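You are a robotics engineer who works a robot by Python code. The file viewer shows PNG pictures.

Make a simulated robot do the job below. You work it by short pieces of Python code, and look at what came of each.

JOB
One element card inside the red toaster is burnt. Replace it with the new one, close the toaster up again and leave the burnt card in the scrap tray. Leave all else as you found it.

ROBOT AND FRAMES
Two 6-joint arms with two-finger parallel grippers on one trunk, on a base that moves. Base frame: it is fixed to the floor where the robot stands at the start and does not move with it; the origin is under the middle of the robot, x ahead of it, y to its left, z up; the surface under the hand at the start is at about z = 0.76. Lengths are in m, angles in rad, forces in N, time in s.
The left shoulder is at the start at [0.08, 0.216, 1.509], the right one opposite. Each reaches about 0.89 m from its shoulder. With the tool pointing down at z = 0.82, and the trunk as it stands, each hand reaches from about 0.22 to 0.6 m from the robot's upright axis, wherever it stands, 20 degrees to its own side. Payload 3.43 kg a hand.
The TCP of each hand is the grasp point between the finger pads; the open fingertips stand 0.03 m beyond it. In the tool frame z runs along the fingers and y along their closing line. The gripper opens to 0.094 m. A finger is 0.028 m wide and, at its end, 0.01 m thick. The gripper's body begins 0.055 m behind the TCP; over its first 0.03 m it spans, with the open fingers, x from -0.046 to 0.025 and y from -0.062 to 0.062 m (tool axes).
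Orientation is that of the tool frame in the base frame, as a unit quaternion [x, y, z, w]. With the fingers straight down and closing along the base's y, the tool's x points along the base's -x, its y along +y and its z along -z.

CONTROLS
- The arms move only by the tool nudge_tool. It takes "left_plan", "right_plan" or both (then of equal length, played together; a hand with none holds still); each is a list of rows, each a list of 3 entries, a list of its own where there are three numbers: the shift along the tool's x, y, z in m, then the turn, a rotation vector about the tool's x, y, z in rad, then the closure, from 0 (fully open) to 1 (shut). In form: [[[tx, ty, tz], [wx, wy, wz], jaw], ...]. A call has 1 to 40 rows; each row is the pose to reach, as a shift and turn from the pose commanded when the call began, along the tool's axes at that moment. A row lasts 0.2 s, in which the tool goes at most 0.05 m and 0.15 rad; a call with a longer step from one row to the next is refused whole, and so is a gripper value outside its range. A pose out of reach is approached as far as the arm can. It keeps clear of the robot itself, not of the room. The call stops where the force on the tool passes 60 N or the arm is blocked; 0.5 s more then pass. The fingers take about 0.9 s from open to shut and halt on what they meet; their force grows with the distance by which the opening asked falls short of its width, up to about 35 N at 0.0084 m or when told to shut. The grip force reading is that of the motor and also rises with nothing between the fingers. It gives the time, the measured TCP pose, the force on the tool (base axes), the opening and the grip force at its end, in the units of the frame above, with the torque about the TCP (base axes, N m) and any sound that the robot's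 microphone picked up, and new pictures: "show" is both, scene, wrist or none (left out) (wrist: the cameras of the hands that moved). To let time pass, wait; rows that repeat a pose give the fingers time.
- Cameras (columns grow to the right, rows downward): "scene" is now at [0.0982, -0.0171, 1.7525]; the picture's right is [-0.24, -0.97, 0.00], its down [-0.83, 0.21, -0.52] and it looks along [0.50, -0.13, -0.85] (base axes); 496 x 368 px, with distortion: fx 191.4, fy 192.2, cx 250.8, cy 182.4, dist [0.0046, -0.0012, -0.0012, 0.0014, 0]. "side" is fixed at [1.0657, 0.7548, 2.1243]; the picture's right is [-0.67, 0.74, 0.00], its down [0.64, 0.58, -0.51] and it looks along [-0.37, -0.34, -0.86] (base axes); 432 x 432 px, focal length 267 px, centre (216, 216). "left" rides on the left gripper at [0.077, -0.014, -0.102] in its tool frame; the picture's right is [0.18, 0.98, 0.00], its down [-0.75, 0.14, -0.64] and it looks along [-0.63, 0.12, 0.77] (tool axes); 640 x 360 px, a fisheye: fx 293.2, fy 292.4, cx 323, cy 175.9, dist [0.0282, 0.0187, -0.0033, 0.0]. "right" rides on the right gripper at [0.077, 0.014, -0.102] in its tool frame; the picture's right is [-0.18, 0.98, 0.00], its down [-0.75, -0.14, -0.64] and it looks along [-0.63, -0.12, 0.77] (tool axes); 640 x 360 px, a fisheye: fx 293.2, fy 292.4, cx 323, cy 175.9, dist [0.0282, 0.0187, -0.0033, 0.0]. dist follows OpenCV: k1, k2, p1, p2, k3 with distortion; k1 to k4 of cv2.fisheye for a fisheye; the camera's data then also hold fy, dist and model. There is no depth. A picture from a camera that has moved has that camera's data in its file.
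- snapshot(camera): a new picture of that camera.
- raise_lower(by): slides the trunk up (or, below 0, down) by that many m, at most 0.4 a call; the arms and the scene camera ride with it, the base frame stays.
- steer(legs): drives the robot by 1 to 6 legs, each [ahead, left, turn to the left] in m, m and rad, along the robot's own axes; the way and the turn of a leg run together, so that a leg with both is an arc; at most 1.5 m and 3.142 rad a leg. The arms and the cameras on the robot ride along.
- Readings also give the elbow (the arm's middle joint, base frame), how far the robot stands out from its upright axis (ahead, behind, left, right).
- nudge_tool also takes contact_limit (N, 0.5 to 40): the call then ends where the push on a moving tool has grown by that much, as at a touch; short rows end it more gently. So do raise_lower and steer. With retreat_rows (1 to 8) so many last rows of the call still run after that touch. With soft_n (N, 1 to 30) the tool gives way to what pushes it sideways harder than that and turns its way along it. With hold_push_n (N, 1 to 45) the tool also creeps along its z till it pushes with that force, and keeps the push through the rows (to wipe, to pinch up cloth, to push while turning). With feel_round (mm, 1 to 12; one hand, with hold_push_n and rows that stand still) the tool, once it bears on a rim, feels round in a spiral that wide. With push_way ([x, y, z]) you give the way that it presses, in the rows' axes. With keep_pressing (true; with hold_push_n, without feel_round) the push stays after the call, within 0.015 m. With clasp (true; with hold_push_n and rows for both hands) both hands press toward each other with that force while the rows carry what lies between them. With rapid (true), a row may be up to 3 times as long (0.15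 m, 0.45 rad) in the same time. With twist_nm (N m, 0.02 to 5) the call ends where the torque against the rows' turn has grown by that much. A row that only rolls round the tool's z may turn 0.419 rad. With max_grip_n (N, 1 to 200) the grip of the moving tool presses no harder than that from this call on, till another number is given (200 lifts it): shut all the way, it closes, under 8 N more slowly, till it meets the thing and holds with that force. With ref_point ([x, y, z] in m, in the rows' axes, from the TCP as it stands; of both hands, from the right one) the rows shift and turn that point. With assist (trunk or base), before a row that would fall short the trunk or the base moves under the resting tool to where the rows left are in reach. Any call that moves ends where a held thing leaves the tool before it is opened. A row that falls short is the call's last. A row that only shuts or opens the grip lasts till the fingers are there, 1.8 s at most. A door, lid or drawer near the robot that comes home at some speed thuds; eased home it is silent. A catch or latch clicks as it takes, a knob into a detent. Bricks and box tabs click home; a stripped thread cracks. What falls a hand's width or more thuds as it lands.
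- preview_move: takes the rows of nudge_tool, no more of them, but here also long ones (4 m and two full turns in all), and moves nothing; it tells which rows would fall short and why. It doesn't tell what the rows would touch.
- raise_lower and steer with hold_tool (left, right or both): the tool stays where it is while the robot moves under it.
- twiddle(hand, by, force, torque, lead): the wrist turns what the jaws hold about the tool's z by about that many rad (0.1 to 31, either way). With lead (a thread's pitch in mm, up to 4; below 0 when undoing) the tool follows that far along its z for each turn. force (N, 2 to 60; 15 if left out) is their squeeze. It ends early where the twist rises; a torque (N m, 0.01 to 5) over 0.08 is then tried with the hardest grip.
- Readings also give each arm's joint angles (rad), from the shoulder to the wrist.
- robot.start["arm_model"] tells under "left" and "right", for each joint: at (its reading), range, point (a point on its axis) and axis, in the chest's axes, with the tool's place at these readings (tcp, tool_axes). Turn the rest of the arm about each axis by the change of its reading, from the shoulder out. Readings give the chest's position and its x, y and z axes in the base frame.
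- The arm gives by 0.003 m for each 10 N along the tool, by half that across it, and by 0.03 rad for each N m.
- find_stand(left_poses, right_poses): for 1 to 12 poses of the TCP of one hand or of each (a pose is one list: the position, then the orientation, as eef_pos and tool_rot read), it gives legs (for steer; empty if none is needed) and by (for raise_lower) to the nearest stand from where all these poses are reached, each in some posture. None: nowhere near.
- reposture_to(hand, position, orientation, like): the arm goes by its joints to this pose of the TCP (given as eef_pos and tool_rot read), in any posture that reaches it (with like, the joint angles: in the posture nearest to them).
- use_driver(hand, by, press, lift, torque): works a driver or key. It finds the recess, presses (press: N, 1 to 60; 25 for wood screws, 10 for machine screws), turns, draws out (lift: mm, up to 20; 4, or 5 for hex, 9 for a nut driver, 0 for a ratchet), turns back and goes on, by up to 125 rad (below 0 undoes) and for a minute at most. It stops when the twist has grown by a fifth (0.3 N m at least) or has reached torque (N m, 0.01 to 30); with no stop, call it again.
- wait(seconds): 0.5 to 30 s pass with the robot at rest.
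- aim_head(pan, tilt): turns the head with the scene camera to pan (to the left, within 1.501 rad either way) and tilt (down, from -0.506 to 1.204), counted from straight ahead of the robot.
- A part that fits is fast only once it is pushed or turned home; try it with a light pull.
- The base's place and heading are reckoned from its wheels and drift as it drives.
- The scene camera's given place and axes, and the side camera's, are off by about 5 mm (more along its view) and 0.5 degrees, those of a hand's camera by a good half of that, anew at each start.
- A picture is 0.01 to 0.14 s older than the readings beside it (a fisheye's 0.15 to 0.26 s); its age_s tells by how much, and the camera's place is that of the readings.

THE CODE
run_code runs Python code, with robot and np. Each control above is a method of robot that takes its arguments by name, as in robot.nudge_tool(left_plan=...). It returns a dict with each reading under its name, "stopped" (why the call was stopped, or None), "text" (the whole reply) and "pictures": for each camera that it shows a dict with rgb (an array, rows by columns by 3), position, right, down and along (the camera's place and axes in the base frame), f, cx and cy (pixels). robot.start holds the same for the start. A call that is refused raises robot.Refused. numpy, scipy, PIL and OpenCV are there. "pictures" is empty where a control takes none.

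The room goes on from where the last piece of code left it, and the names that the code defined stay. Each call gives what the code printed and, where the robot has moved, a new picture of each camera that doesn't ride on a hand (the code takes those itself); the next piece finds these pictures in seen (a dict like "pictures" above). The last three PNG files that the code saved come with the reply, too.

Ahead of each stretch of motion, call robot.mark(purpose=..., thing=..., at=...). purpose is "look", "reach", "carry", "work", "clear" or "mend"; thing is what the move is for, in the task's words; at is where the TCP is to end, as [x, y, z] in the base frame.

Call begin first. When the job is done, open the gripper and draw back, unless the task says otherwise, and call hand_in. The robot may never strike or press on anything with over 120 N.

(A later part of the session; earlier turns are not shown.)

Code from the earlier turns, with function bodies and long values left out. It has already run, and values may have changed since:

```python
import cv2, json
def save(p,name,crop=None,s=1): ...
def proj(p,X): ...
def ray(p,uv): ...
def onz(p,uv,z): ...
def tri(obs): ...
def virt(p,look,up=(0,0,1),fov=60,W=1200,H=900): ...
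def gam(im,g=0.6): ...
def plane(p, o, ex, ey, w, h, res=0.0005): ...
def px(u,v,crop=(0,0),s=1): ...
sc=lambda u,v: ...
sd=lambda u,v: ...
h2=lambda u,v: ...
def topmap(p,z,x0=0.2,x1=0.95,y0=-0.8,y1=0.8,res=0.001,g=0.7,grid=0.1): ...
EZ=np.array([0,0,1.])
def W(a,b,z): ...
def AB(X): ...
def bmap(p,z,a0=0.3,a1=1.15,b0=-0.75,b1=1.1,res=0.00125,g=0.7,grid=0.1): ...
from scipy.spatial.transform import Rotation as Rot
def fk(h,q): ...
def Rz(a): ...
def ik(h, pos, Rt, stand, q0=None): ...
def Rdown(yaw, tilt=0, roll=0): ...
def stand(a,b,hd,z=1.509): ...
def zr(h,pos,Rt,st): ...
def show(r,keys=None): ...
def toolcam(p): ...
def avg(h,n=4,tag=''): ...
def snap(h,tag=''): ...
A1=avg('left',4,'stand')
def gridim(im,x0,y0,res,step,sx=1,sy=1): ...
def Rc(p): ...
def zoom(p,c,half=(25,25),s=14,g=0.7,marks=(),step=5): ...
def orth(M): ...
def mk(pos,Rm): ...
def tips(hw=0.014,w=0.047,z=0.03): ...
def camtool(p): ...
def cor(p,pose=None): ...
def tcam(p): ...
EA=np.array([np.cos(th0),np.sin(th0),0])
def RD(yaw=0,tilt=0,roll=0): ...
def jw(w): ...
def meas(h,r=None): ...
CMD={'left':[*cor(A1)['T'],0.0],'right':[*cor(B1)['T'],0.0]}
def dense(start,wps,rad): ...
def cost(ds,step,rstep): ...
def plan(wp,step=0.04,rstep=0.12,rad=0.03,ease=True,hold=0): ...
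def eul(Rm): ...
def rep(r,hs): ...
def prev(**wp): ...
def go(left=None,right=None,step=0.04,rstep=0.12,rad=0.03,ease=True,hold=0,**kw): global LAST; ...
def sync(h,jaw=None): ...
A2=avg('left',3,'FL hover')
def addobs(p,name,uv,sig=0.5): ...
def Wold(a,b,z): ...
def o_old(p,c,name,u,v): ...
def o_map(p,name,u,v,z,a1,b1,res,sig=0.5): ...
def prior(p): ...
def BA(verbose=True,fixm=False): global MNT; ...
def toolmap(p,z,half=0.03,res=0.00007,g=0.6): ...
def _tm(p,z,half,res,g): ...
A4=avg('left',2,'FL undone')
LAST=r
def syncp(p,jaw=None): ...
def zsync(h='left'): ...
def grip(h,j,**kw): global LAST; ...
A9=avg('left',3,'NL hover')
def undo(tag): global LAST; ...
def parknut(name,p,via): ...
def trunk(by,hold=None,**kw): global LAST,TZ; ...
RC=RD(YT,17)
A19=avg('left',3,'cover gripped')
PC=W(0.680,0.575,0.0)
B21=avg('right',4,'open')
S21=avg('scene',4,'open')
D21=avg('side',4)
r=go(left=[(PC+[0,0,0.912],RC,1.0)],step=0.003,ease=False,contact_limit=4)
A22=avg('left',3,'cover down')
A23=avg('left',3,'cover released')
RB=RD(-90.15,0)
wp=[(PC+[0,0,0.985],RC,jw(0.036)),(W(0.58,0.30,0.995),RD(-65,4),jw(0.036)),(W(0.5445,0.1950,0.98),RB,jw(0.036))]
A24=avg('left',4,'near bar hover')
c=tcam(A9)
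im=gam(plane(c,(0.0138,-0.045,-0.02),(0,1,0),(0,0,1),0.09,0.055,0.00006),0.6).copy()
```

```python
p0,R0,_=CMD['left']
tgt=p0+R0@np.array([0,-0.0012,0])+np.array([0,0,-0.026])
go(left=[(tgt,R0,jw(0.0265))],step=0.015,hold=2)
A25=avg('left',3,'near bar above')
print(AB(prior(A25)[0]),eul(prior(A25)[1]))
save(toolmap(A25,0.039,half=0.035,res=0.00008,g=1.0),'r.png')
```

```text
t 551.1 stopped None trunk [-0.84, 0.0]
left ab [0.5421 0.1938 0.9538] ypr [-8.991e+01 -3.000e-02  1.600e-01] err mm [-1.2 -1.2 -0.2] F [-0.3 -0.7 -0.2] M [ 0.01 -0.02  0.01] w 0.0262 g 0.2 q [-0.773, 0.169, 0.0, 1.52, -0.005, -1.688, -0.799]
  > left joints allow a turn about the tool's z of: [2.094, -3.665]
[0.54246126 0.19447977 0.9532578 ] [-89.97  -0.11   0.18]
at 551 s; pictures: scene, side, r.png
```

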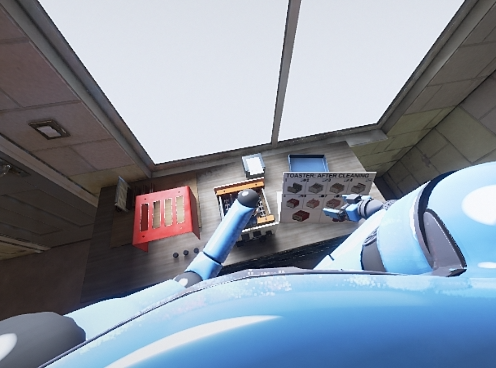

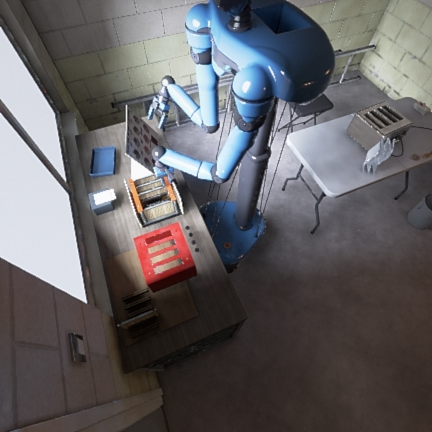

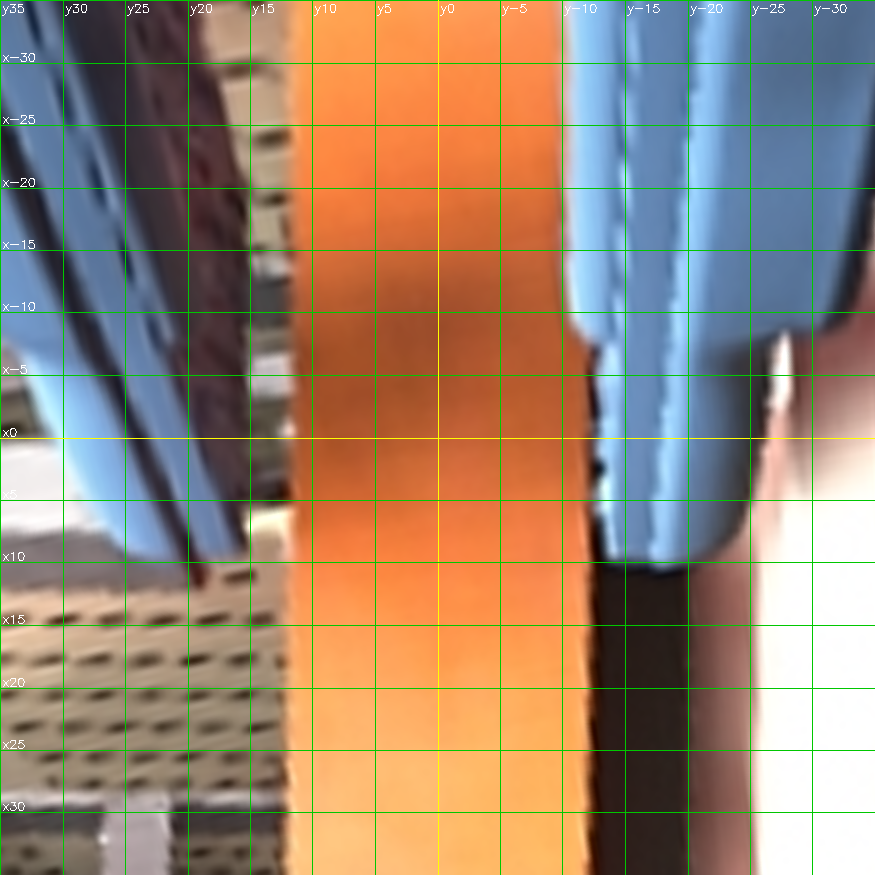

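```python
p0,R0,_=CMD['left']
tgt=p0+R0@np.array([0,-0.0001,0])+np.array([0,0,-0.0148])
r=go(left=[(tgt,R0,jw(0.0265))],step=0.003,ease=False,contact_limit=4,hold=1)
if not r['stopped']:
    A26=avg('left',3,'near bar open')
    grip('left',1.0)
    A27=avg('left',4,'near bar gripped');B27=avg('right',4,'near bar gripped')
    BAR={'near':dict(cmd=[x.copy() if hasattr(x,'copy') else x for x in CMD['left']],pic=A27,picr=B27)}
    print(AB(prior(A26)[0]),eul(prior(A26)[1]),AB(prior(A27)[0]),eul(prior(A27)[1]))
    save(A27,'l.png',s=2)
    if 0.021<LAST['left_gripper_width']<0.026 and np.linalg.norm(LAST['left_ft_force'])<6:
        robot.mark(purpose='carry',thing='near bar onto the parked cover',at=W(0.685,0.629,0.945).tolist())
        r=go(left=[(tgt+[0,0,0.03],R0,1.0)],step=0.005,ease=False,contact_limit=12,hold=2)
        A28=avg('left',4,'near bar lifted');B28=avg('right',4,'near bar lifted')
        save(A28,'s.png',s=2);save(B28,'r.png',crop=(390,0,640,170),s=5)
```

```text
t 552.5 stopped None trunk [-0.84, 0.0]
left ab [0.5422 0.1931 0.9394] ypr [-8.991e+01 -3.000e-02  1.600e-01] err mm [-1.  -1.9  0.2] F [-0.1  0.7  0.2] M [ 0.01  0.02 -0.01] w 0.0262 g 0.0 q [-0.773, 0.171, 0.0, 1.477, -0.005, -1.644, -0.798]
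  > left joints allow a turn about the tool's z of: [2.094, -3.665]
t 553.1 stopped None trunk [-0.84, 0.0]
left ab [0.5422 0.193  0.9391] ypr [-89.91  -0.13   0.22] err mm [-1.  -2.  -0.1] F [0.2 0.4 0.3] M [0.04 0.01 0.01] w 0.023 g 35.4 q [-0.773, 0.171, 0.0, 1.475, -0.005, -1.644, -0.798]
  > left joints allow a turn about the tool's z of: [2.094, -3.665]
[0.54237518 0.19388907 0.93991745] [-8.992e+01 -7.000e-02  2.100e-01] [0.5424487  0.19383651 0.93955274] [-89.92  -0.12   0.23]
t 554.9 stopped None trunk [-0.84, 0.0]
left ab [0.543  0.194  0.9695] ypr [-8.991e+01 -3.000e-02  1.600e-01] err mm [-0.2 -1.   0.3] F [-0.3  0.1 -0.8] M [ 0.   -0.01 -0.01] w 0.0229 g 35.3 q [-0.771, 0.171, 0.0, 1.569, -0.005, -1.738, -0.799]
  > left joints allow a turn about the tool's z of: [2.094, -3.665]
at 555 s; pictures: scene, side, l.png, s.png, r.png
```

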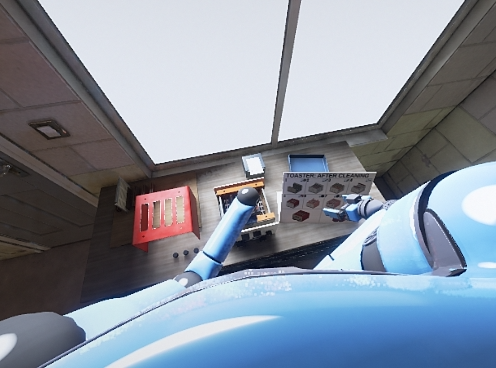

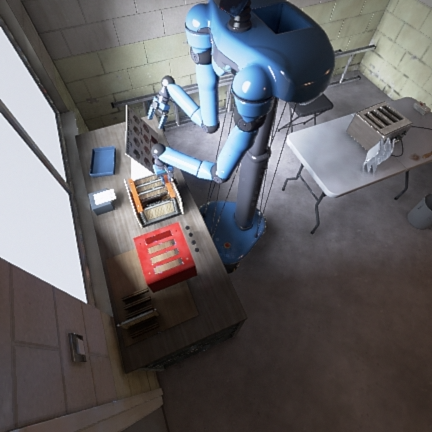

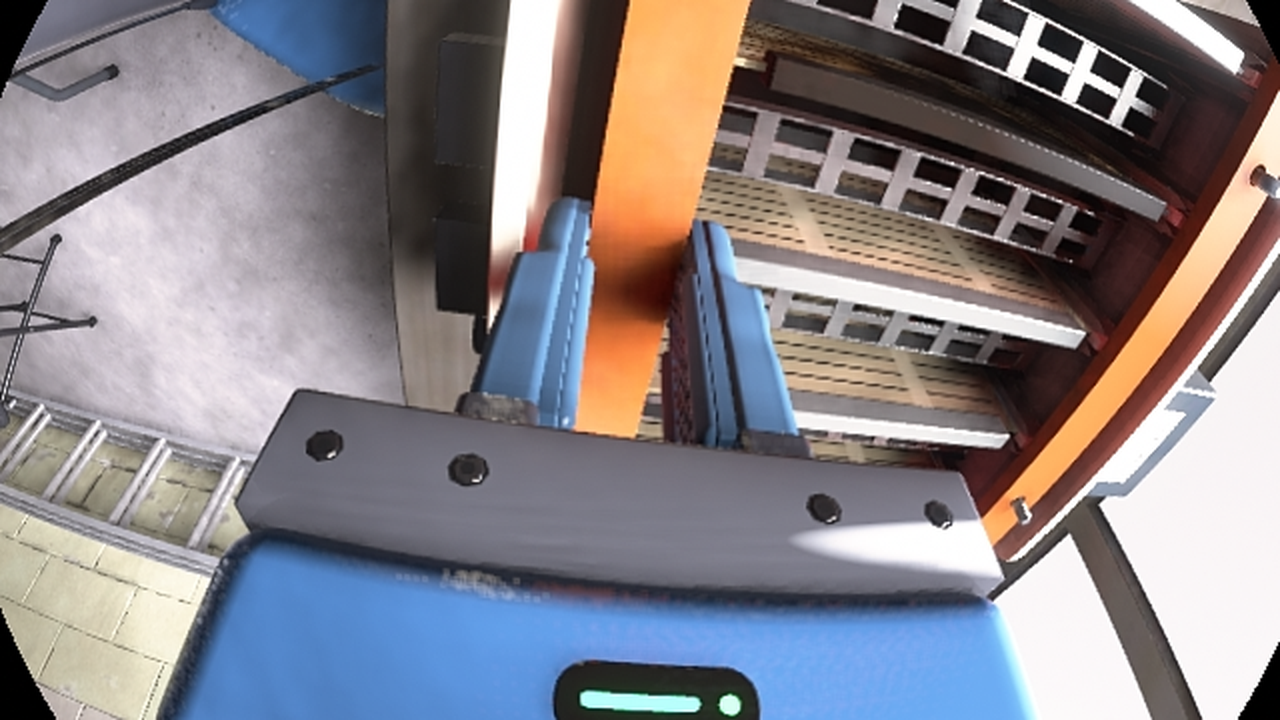

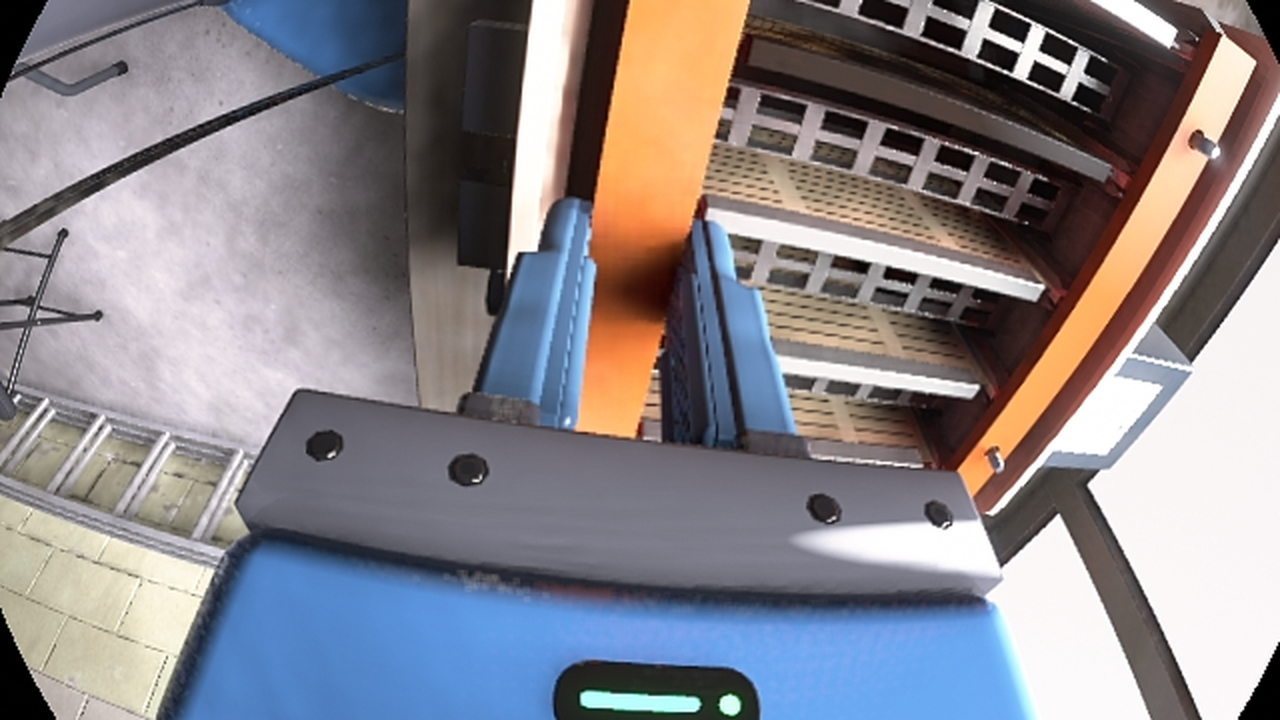

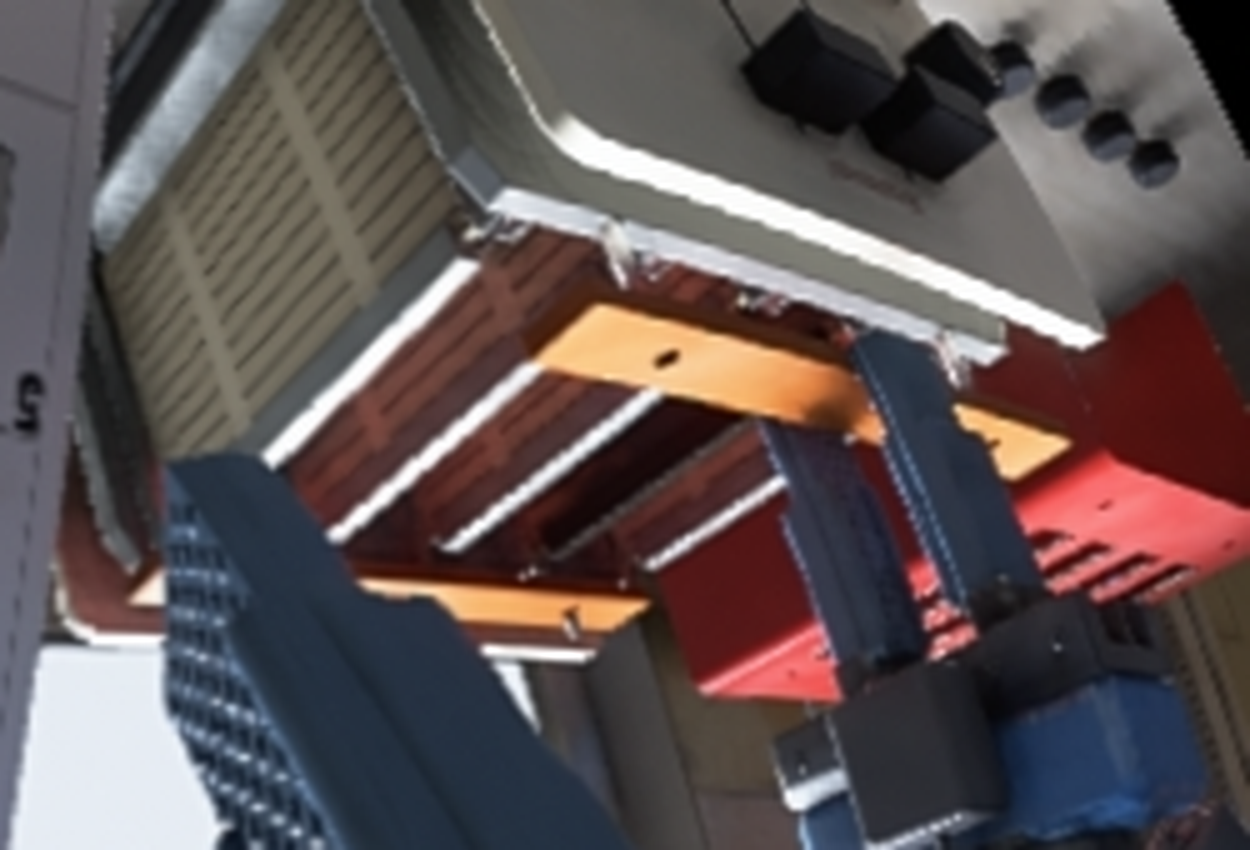

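```python
BPK={'near':(0.655,0.575),'far':(0.72,0.575)}
def parkbar(name):
    p0,R0,_=CMD['left'];a0,b0,z0=AB(p0)
    go(left=[(W(a0+0.01,b0+0.03,0.98),R0,1.0),(W(*BPK[name],0.98),R0,1.0),(W(*BPK[name],0.957),R0,1.0)],step=0.04,rad=0.02)
    r=go(left=[(W(*BPK[name],0.941),R0,1.0)],step=0.002,ease=False,contact_limit=2.5)
    print(zsync())
    q1=avg('left',3,name+' bar down')
    if r['stopped']:
        robot.mark(purpose='clear',thing=name+' bar on the parked cover',at=W(*BPK[name],0.985).tolist())
        grip('left',jw(0.034))
        q=avg('left',4,name+' bar released');BAR[name]['park']=AB(CMD['left'][0]);BAR[name]['ppic']=q;BAR[name]['ppic0']=q1
        save(q,'l.png',s=2)
parkbar('near')
```

```text
t 557.7 stopped None trunk [-0.84, 0.0]
left ab [0.6538 0.5756 0.9565] ypr [-90.  -0.   0.] err mm [-1.2  0.6 -0.5] F [0.1 0.3 0.2] M [-0.01  0.02  0.01] w 0.0229 g 35.3 q [0.215, 0.178, 0.0, 1.517, 0.002, -1.696, -1.785]
  > left joints allow a turn about the tool's z of: [1.222, -4.712]
t 559.5 stopped stopped in row 7 (left hand): the force on the tool changed by as much as was asked; the commanded pose now lies on the row's line, as far along as the tool got trunk [-0.84, 0.0]
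left ab [0.6548 0.5747 0.9475] ypr [-90.  -0.   0.] err mm [-0.2 -0.3  6.5] F [-0.6 -0.2  0.9] M [0.04 0.04 0.02] w 0.0229 g 35.0 q [0.215, 0.182, 0.0, 1.487, 0.002, -1.669, -1.785]
  > left joints allow a turn about the tool's z of: [1.222, -4.712]
  > stopped in row 7 (left hand): the force on the tool changed by as much as was asked; the commanded pose now lies on the row's line, as far along as the tool got
0.9475897039102474
t 560.4 stopped None trunk [-0.84, 0.0]
left ab [0.655  0.5745 0.9475] ypr [-9.e+01 -1.e-01  6.e-02] err mm [-0.  -0.5 -0.1] F [ 0.1 -0.2  1.2] M [ 0.02 -0.02 -0.02] w 0.0338 g 0.1 q [0.213, 0.182, 0.0, 1.487, 0.0, -1.667, -1.785]
  > left joints allow a turn about the tool's z of: [1.222, -4.712]
at 560 s; pictures: scene, side, l.png
```

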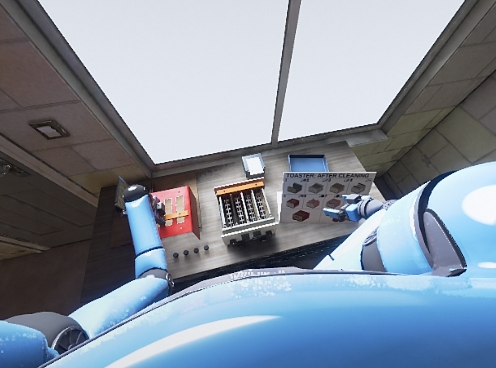

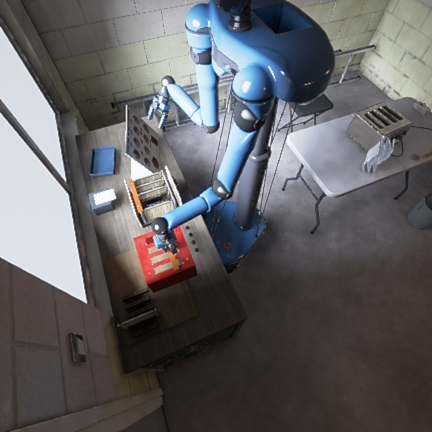

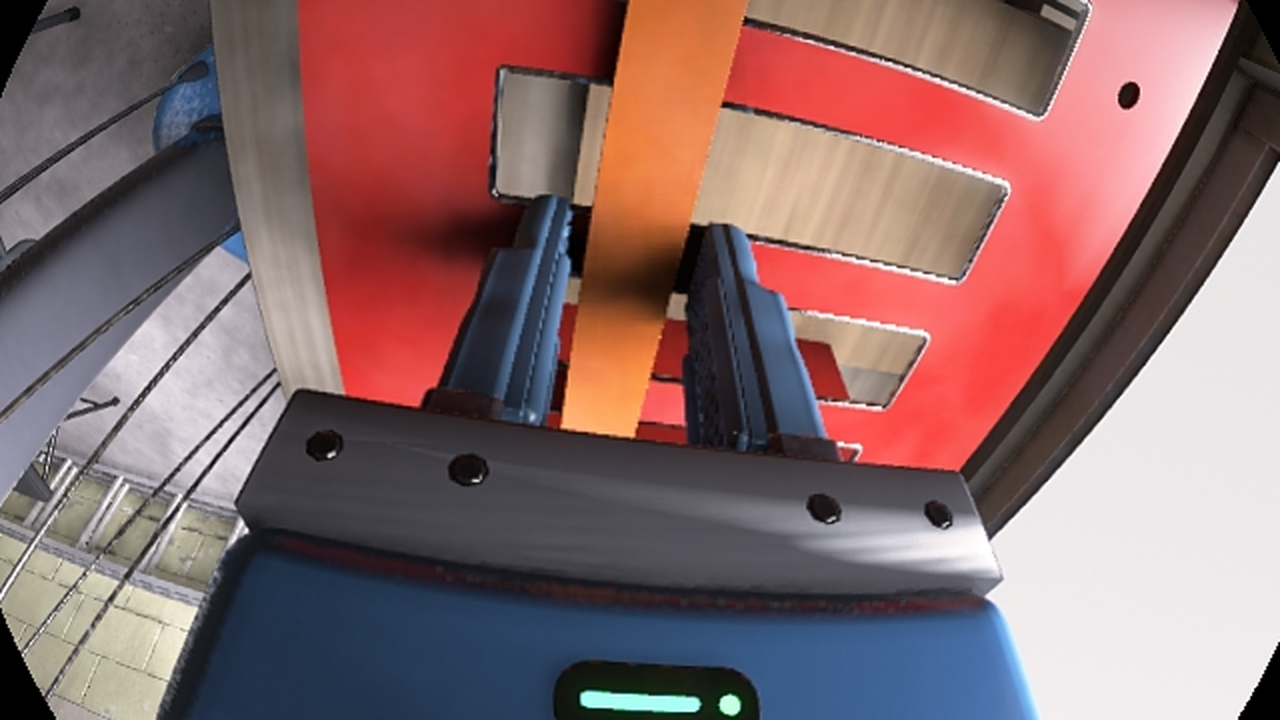

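```python
wp=[(W(*BPK['near'],0.985),RB,jw(0.034)),(W(0.72,0.23,0.985),RB,jw(0.03)),(W(0.7278,0.1945,0.98),RB,jw(0.0265))]
prev(left=wp+[(W(0.7278,0.1945,0.939),RB,jw(0.0265))])
robot.mark(purpose='reach',thing='far bar in the toaster',at=W(0.7278,0.1945,0.939).tolist())
go(left=wp,step=0.045,rad=0.02,hold=2)
A29=avg('left',5,'far bar hover')
print(AB(prior(A29)[0]),eul(prior(A29)[1]))
save(A29,'l.png',s=2)
save(bmap(cor(A29),0.906,0.49,0.78,0.04,0.34,res=0.0002,g=0.8,grid=0.02),'r.png')
save(toolmap(A29,0.065,half=0.045,res=0.0001,g=1.0),'s.png')
```

```text
13 rows every row is in reach
t 563.3 stopped None trunk [-0.84, 0.0]
left ab [0.7261 0.1958 0.9802] ypr [-8.991e+01 -1.000e-01  6.000e-02] err mm [-1.7  1.3  0.2] F [-0.6 -0.2  0.6] M [ 0.03 -0.05  0.02] w 0.027 g 0.0 q [-0.541, 0.649, 0.0, 0.855, 0.0, -1.504, -1.028]
  > left joints allow a turn about the tool's z of: [1.92, -4.014]
[0.72591956 0.19558434 0.97976708] [-8.989e+01 -4.000e-02  8.000e-02]
at 563 s; pictures: scene, side, l.png, r.png, s.png
```

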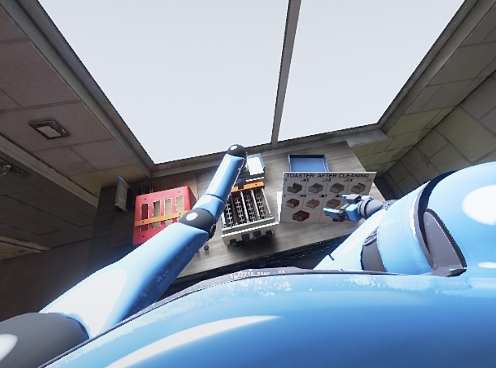

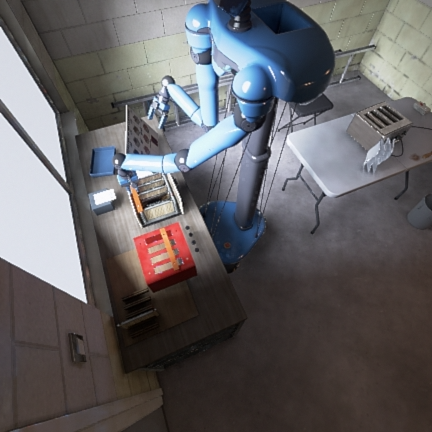

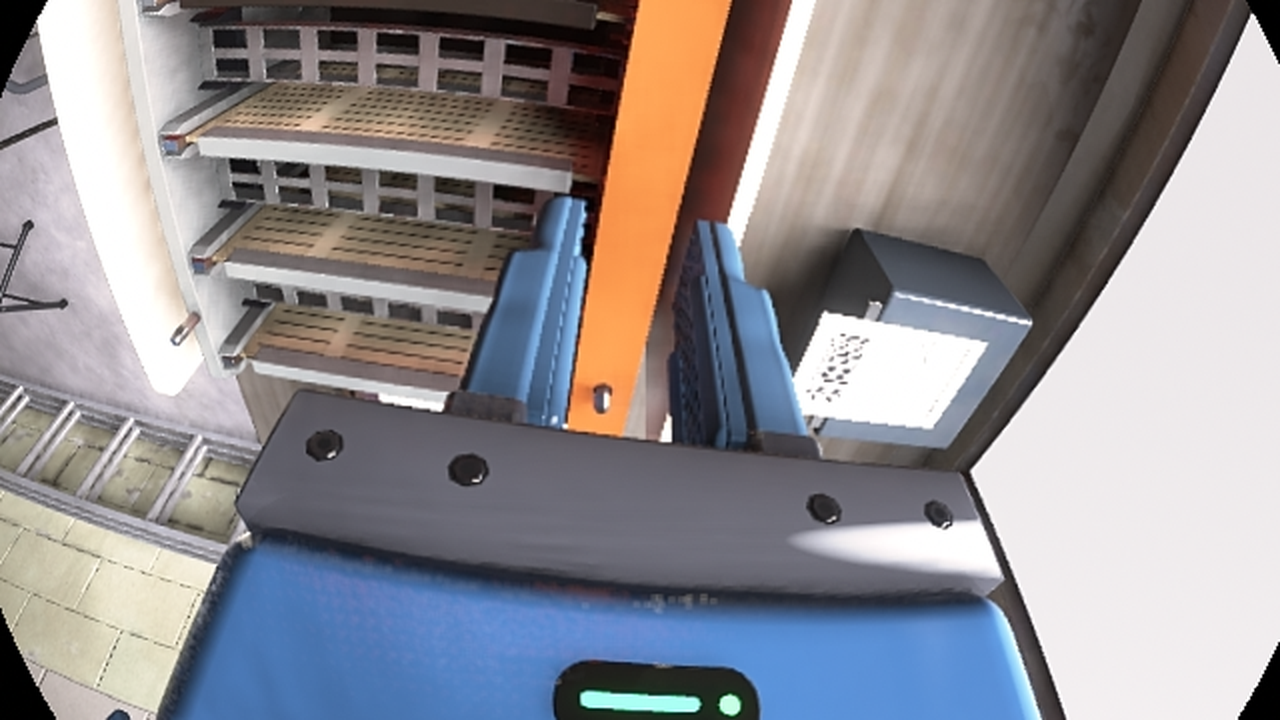

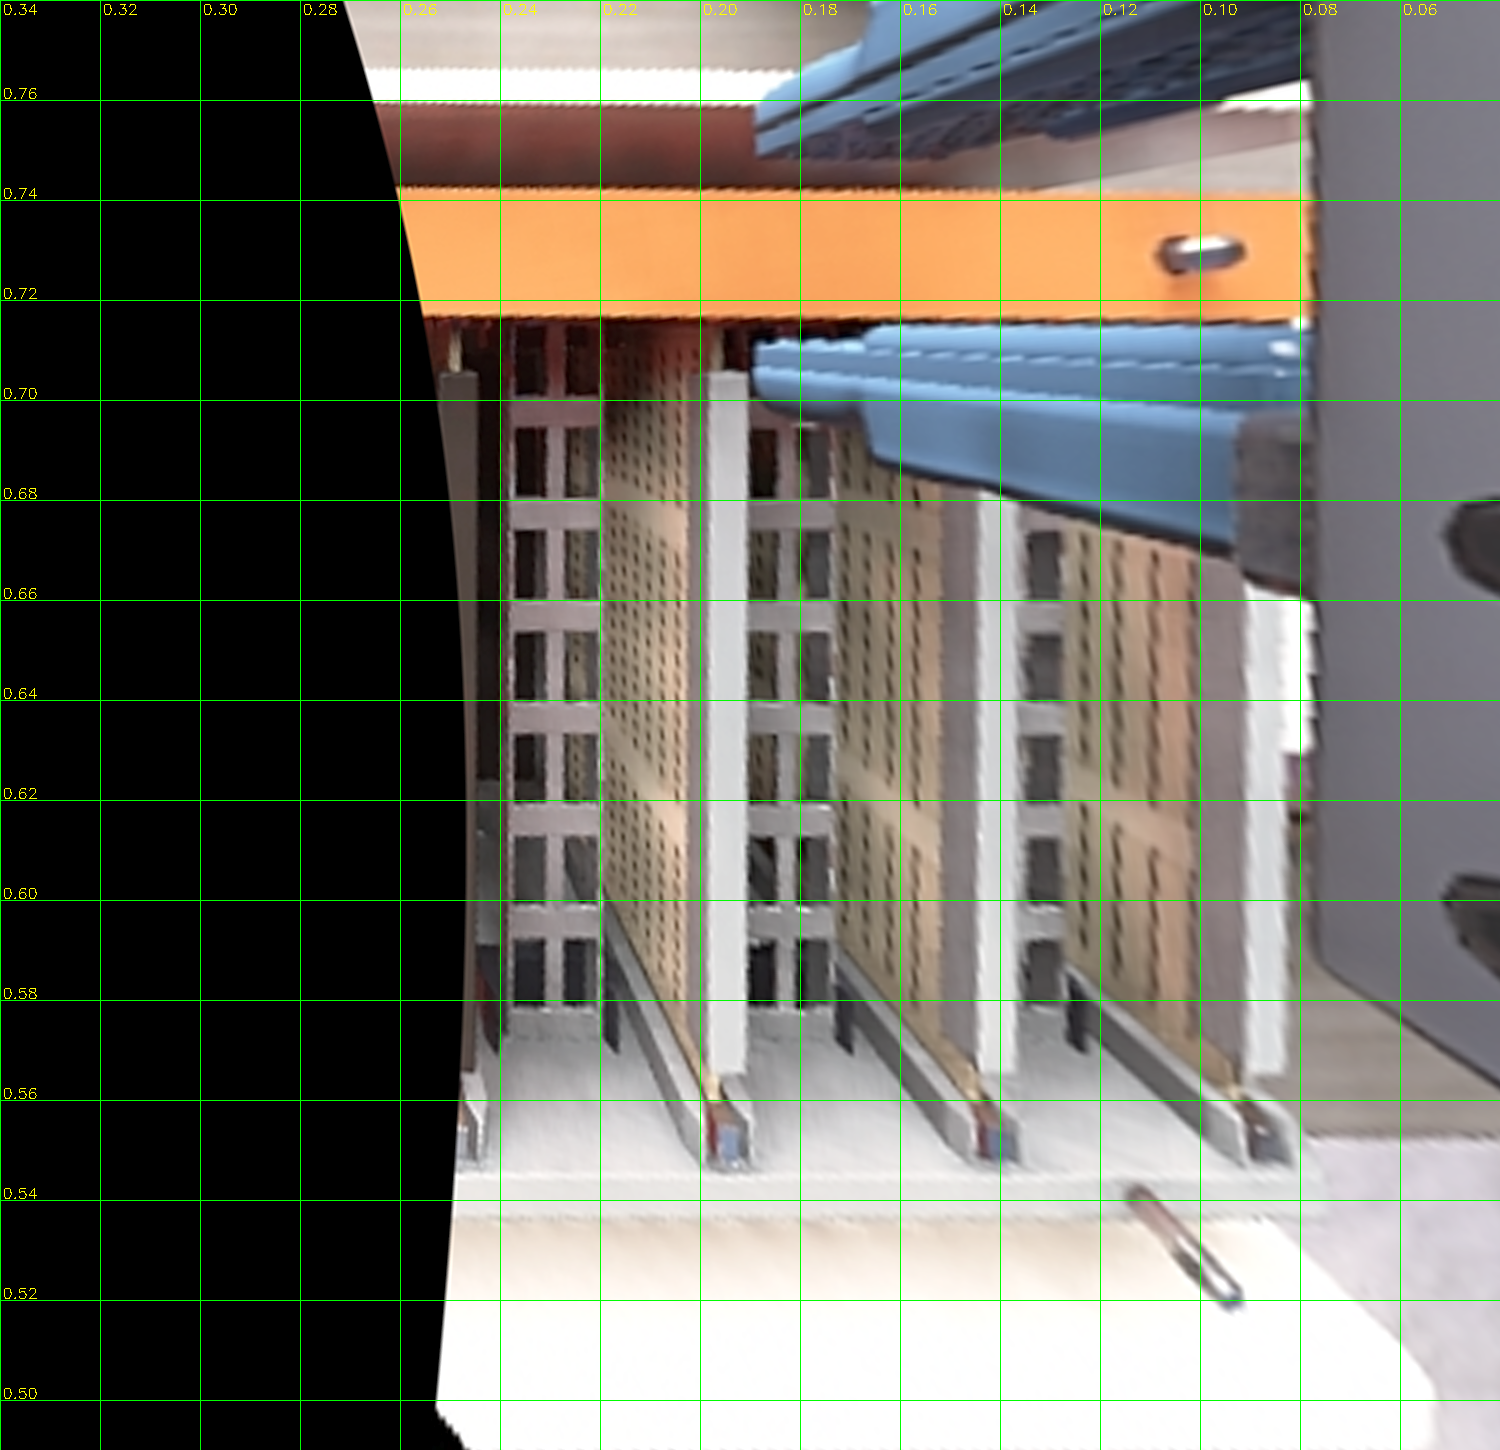

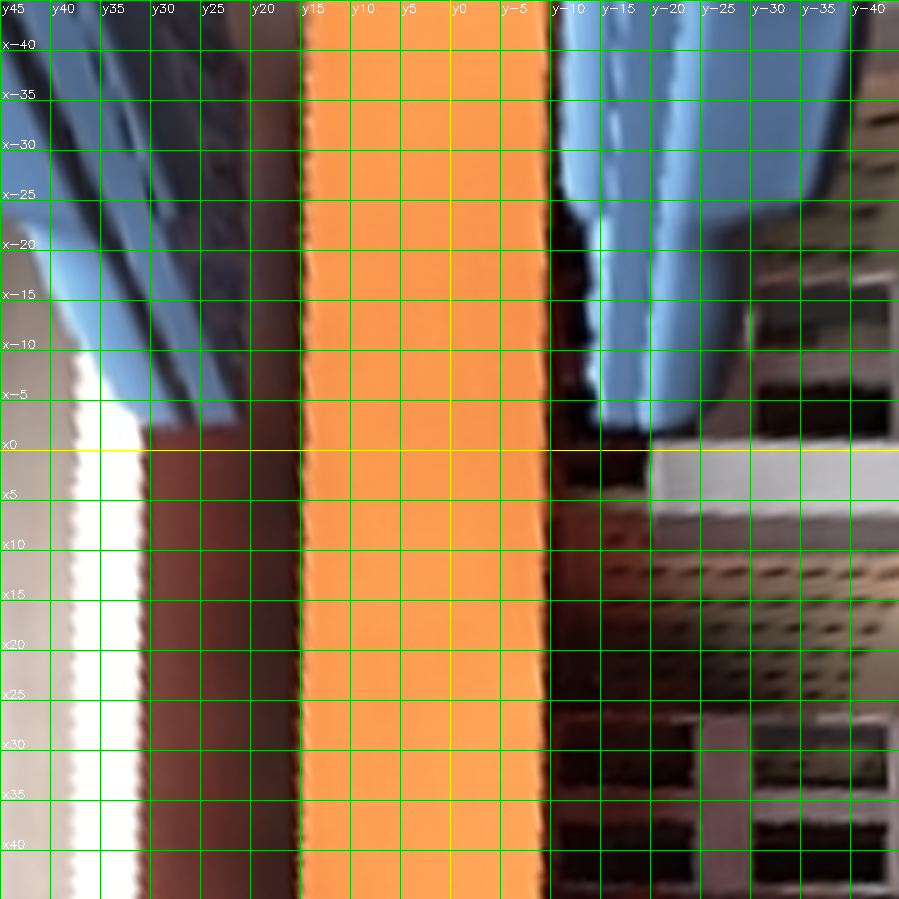

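```python
p0,R0,_=CMD['left']
R1=R0@Rot.from_rotvec([0,0,0.004]).as_matrix()
mid=p0+R0@np.array([-0.0007,0.0027,0])+np.array([0,0,-0.026])
go(left=[(mid,R1,jw(0.0265))],step=0.015,hold=1)
A30=avg('left',3,'far bar above');save(toolmap(A30,0.039,half=0.035,res=0.00008,g=1.0),'r.png')
def baredges(p,z,xs=(0.02,0.045)):
    # left and right edge (tool y) of the orange bar in the plane z, by colour
    out=[]
    for x in xs:
        im=plane(tcam(p),(x-0.004,-0.022,z),(0,1,0),(1,0,0),0.044,0.008,0.00005).astype(float).mean(0)
        s=im[:,0]-im[:,2]+0.5*im[:,1];g=np.convolve(np.gradient(s),np.ones(9)/9,'same');y=-0.022+np.arange(len(s))*0.00005
        m=np.abs(np.abs(y)-0.012)<0.005
        i=np.argmax(np.where(m&(y<0),g,-1e9));j=np.argmin(np.where(m&(y>0),g,1e9));out.append((x,y[i],y[j]))
    return np.array(out)
e=baredges(A30,0.039);print(np.round(e*1000,2));dy=e[:,1:].mean()
if abs(dy)<0.0015:
    tgt=mid+R1@np.array([0,dy,0])+np.array([0,0,-0.0145])
    r=go(left=[(mid+R1@np.array([0,dy,0])+[0,0,-0.003],R1,jw(0.0265)),(tgt,R1,jw(0.0265))],step=0.003,ease=False,contact_limit=4,hold=1,rad=0.001)
    if not r['stopped']:
        A31=avg('left',3,'far bar open')
        grip('left',1.0)
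        A32=avg('left',4,'far bar gripped');B32=avg('right',4,'far bar gripped')
        BAR['far']=dict(cmd=[x.copy() if hasattr(x,'copy') else x for x in CMD['left']],pic=A32,picr=B32)
        print(AB(prior(A31)[0]),eul(prior(A31)[1]),AB(prior(A32)[0]),eul(prior(A32)[1]))
        if 0.021<LAST['left_gripper_width']<0.026 and np.linalg.norm(LAST['left_ft_force'])<6:
            robot.mark(purpose='carry',thing='far bar onto the parked cover',at=W(*BPK['far'],0.947).tolist())
            r=go(left=[(tgt+[0,0,0.03],R1,1.0)],step=0.005,ease=False,contact_limit=12,hold=2)
            A33=avg('left',4,'far bar lifted');B33=avg('right',4,'far bar lifted')
            save(A33,'s.png',s=2);save(A32,'l.png',s=2)
```

```text
t 564.6 stopped None trunk [-0.84, 0.0]
left ab [0.7305 0.1934 0.9542] ypr [-9.042e+01  6.000e-02  1.000e-01] err mm [ 0.  -0.4  0.2] F [-0.4  0.2  0.9] M [ 0.   -0.01 -0.01] w 0.027 g 0.2 q [-0.539, 0.703, 0.0, 0.675, 0.0, -1.375, -1.038]
  > left joints allow a turn about the tool's z of: [1.92, -4.014]
[[ 20.   -13.25  10.85]
 [ 45.   -13.25  10.95]]
t 566.0 stopped None trunk [-0.84, 0.0]
left ab [0.729  0.1923 0.94  ] ypr [-9.042e+01  6.000e-02  1.000e-01] err mm [-0.3 -1.5  0.5] F [ 0.1 -0.2  0.2] M [-0.   -0.02  0.  ] w 0.027 g 0.1 q [-0.541, 0.733, 0.0, 0.572, 0.0, -1.304, -1.037]
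  > left joints allow a turn about the tool's z of: [1.92, -4.014]
t 566.8 stopped None trunk [-0.84, 0.0]
left ab [0.729  0.1923 0.9396] ypr [-9.042e+01  6.000e-02  1.000e-01] err mm [-0.3 -1.5  0.1] F [-0.8 -0.2  0.6] M [ 0.01 -0.02 -0.01] w 0.0231 g 34.8 q [-0.541, 0.735, 0.0, 0.565, 0.0, -1.3, -1.037]
  > left joints allow a turn about the tool's z of: [1.92, -4.014]
[0.72915486 0.19267488 0.94015293] [-9.039e+01  2.000e-02  1.000e-01] [0.72915477 0.19268686 0.93974392] [-9.038e+01  2.000e-02  1.000e-01]
t 568.6 stopped None trunk [-0.84, 0.0]
left ab [0.7291 0.1935 0.9699] ypr [-9.042e+01  6.000e-02  1.000e-01] err mm [-0.2 -0.3  0.4] F [-0.2  0.5 -1.2] M [-0.03 -0.03  0.04] w 0.0231 g 34.8 q [-0.541, 0.674, 0.0, 0.782, 0.0, -1.454, -1.037]
  > left joints allow a turn about the tool's z of: [1.92, -4.014]
at 569 s; pictures: scene, side, r.png, s.png, l.png
```

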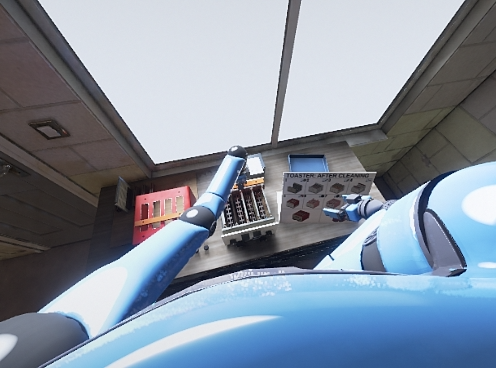

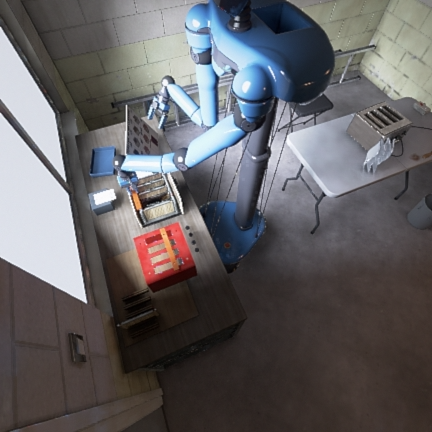

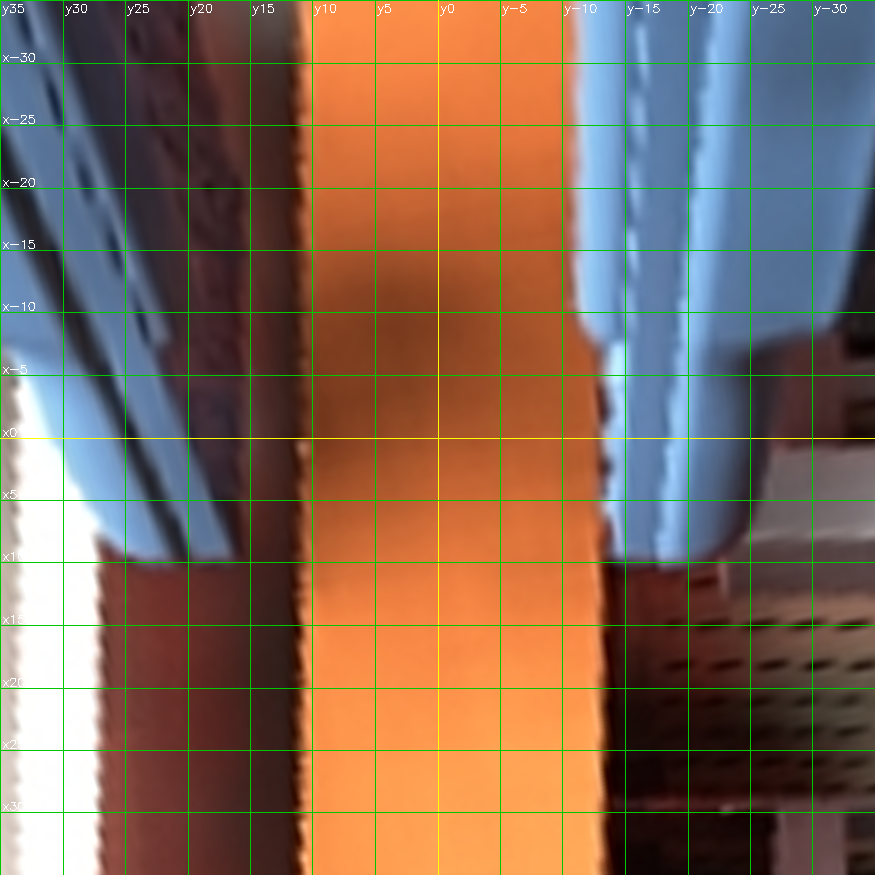

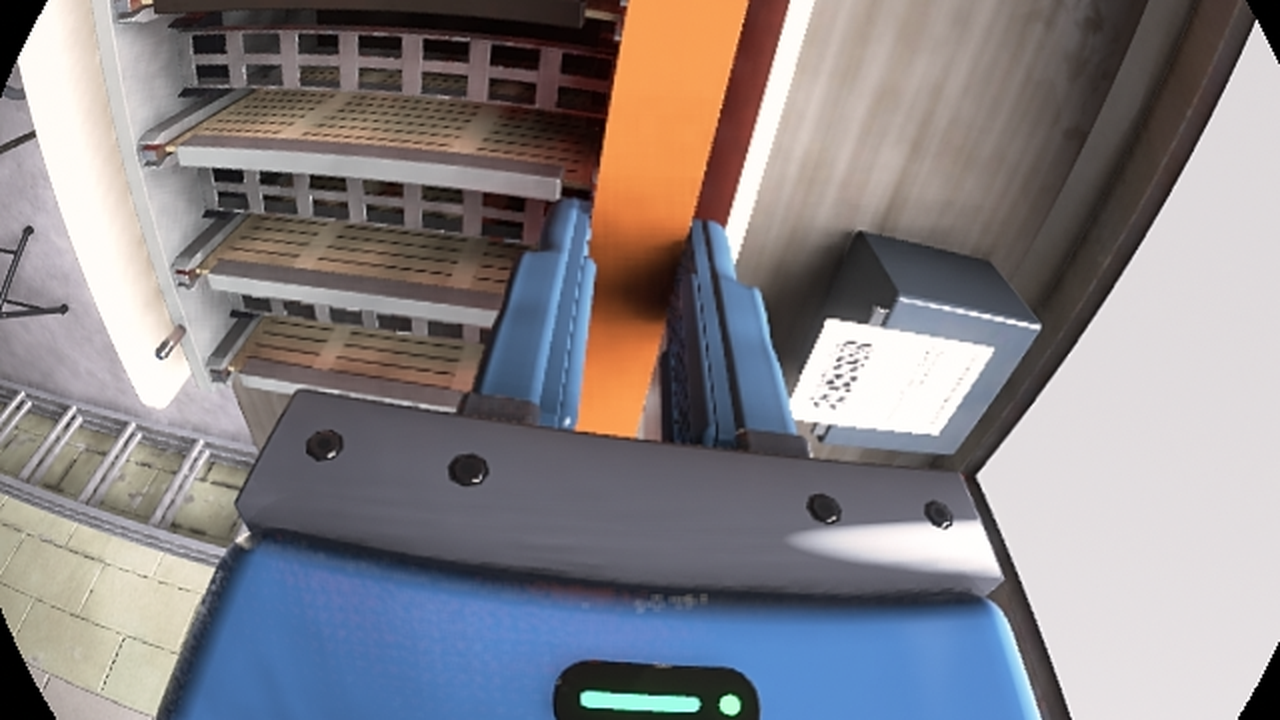

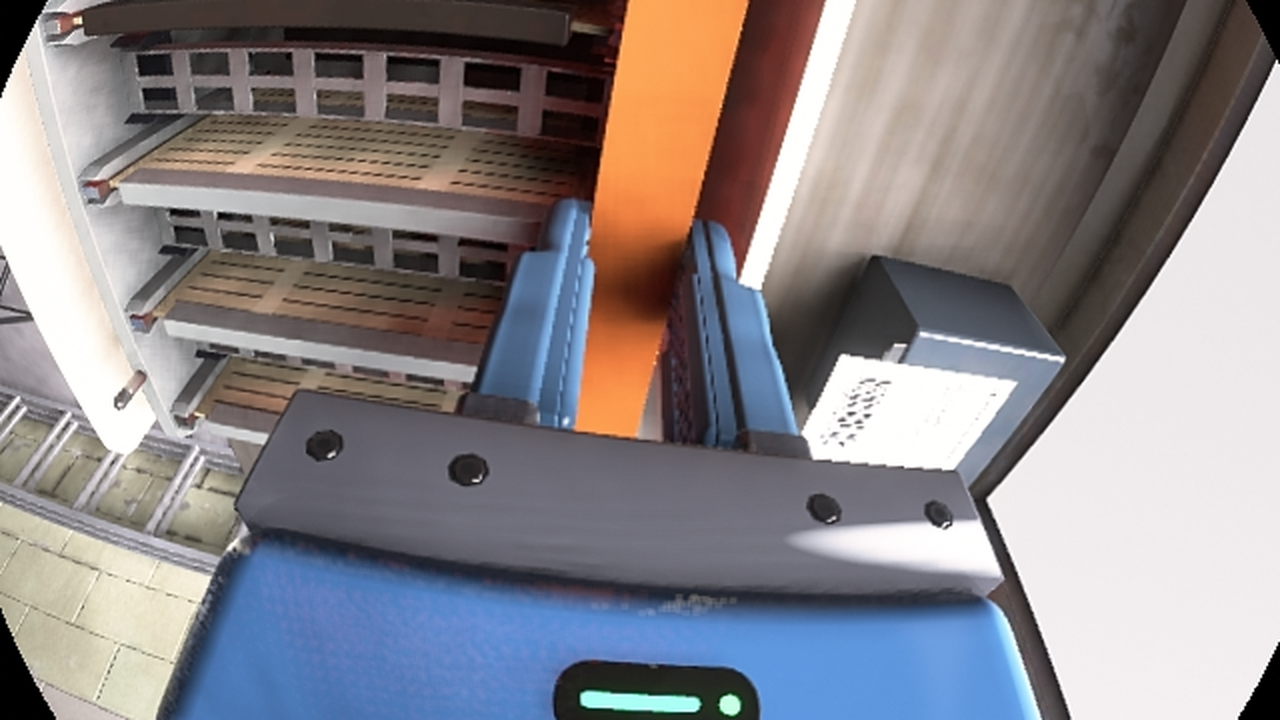

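```python
parkbar('far')
B34=avg('right',4,'bars off')
def sidemap(c,b,a0,a1,z0,z1,res=0.0002,g=0.6,grid=0.02):
    im=gam(plane(c,W(a0,b,z1),EA,-EZ,a1-a0,z1-z0,res),g).copy()
    if grid:
        for x in np.arange(np.ceil(a0/grid-1e-6)*grid,a1,grid):
            i=int(round((x-a0)/res));cv2.line(im,(i,0),(i,im.shape[0]),(0,200,0),1);cv2.putText(im,'%.2f'%x,(i+2,14),0,0.45,(255,255,0),1)
        for x in np.arange(np.ceil(z0/grid-1e-6)*grid,z1,grid):
            i=int(round((z1-x)/res));cv2.line(im,(0,i),(im.shape[1],i),(0,200,0),1);cv2.putText(im,'%.2f'%x,(2,i-2),0,0.45,(255,255,0),1)
    return im
ims=[sidemap(cor(p),0.815,0.78,1.0,0.75,0.92,res=0.0003) for p in(A1,A2,A4,A19)]
save(np.vstack([np.hstack(ims[:2]),np.hstack(ims[2:])]),'s.png')
save(B34,'r.png',crop=(390,0,640,170),s=5)
```

```text
t 571.4 stopped None trunk [-0.84, 0.0]
left ab [0.7202 0.5748 0.9563] ypr [-9.058e+01  6.000e-02  1.000e-01] err mm [ 0.2 -0.2 -0.7] F [-0.4 -0.2 -0.4] M [0.03 0.03 0.01] w 0.0231 g 35.3 q [0.185, 0.37, 0.0, 1.248, 0.002, -1.618, -1.765]
  > left joints allow a turn about the tool's z of: [1.222, -4.712]
t 573.1 stopped stopped in row 6 (left hand): the force on the tool changed by as much as was asked; the commanded pose now lies on the row's line, as far along as the tool got trunk [-0.84, 0.0]
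left ab [0.7204 0.5743 0.948 ] ypr [-9.042e+01  6.000e-02  1.000e-01] err mm [ 0.4 -0.7  7. ] F [ 0.1  0.9 -0.9] M [ 0.02 -0.04  0.02] w 0.0231 g 35.4 q [0.185, 0.374, 0.0, 1.216, 0.002, -1.588, -1.763]
  > left joints allow a turn about the tool's z of: [1.222, -4.712]
  > stopped in row 6 (left hand): the force on the tool changed by as much as was asked; the commanded pose now lies on the row's line, as far along as the tool got
0.9481026118827424
t 573.9 stopped None trunk [-0.84, 0.0]
left ab [0.7204 0.5741 0.9479] ypr [-9.042e+01  6.000e-02  1.000e-01] err mm [ 0.4 -0.9 -0.2] F [ 0.5 -0.4 -0.1] M [-0.02  0.06  0.  ] w 0.0342 g 0.0 q [0.185, 0.374, 0.0, 1.213, 0.002, -1.587, -1.763]
  > left joints allow a turn about the tool's z of: [1.222, -4.712]
at 574 s; pictures: scene, side, l.png, s.png, r.png
```

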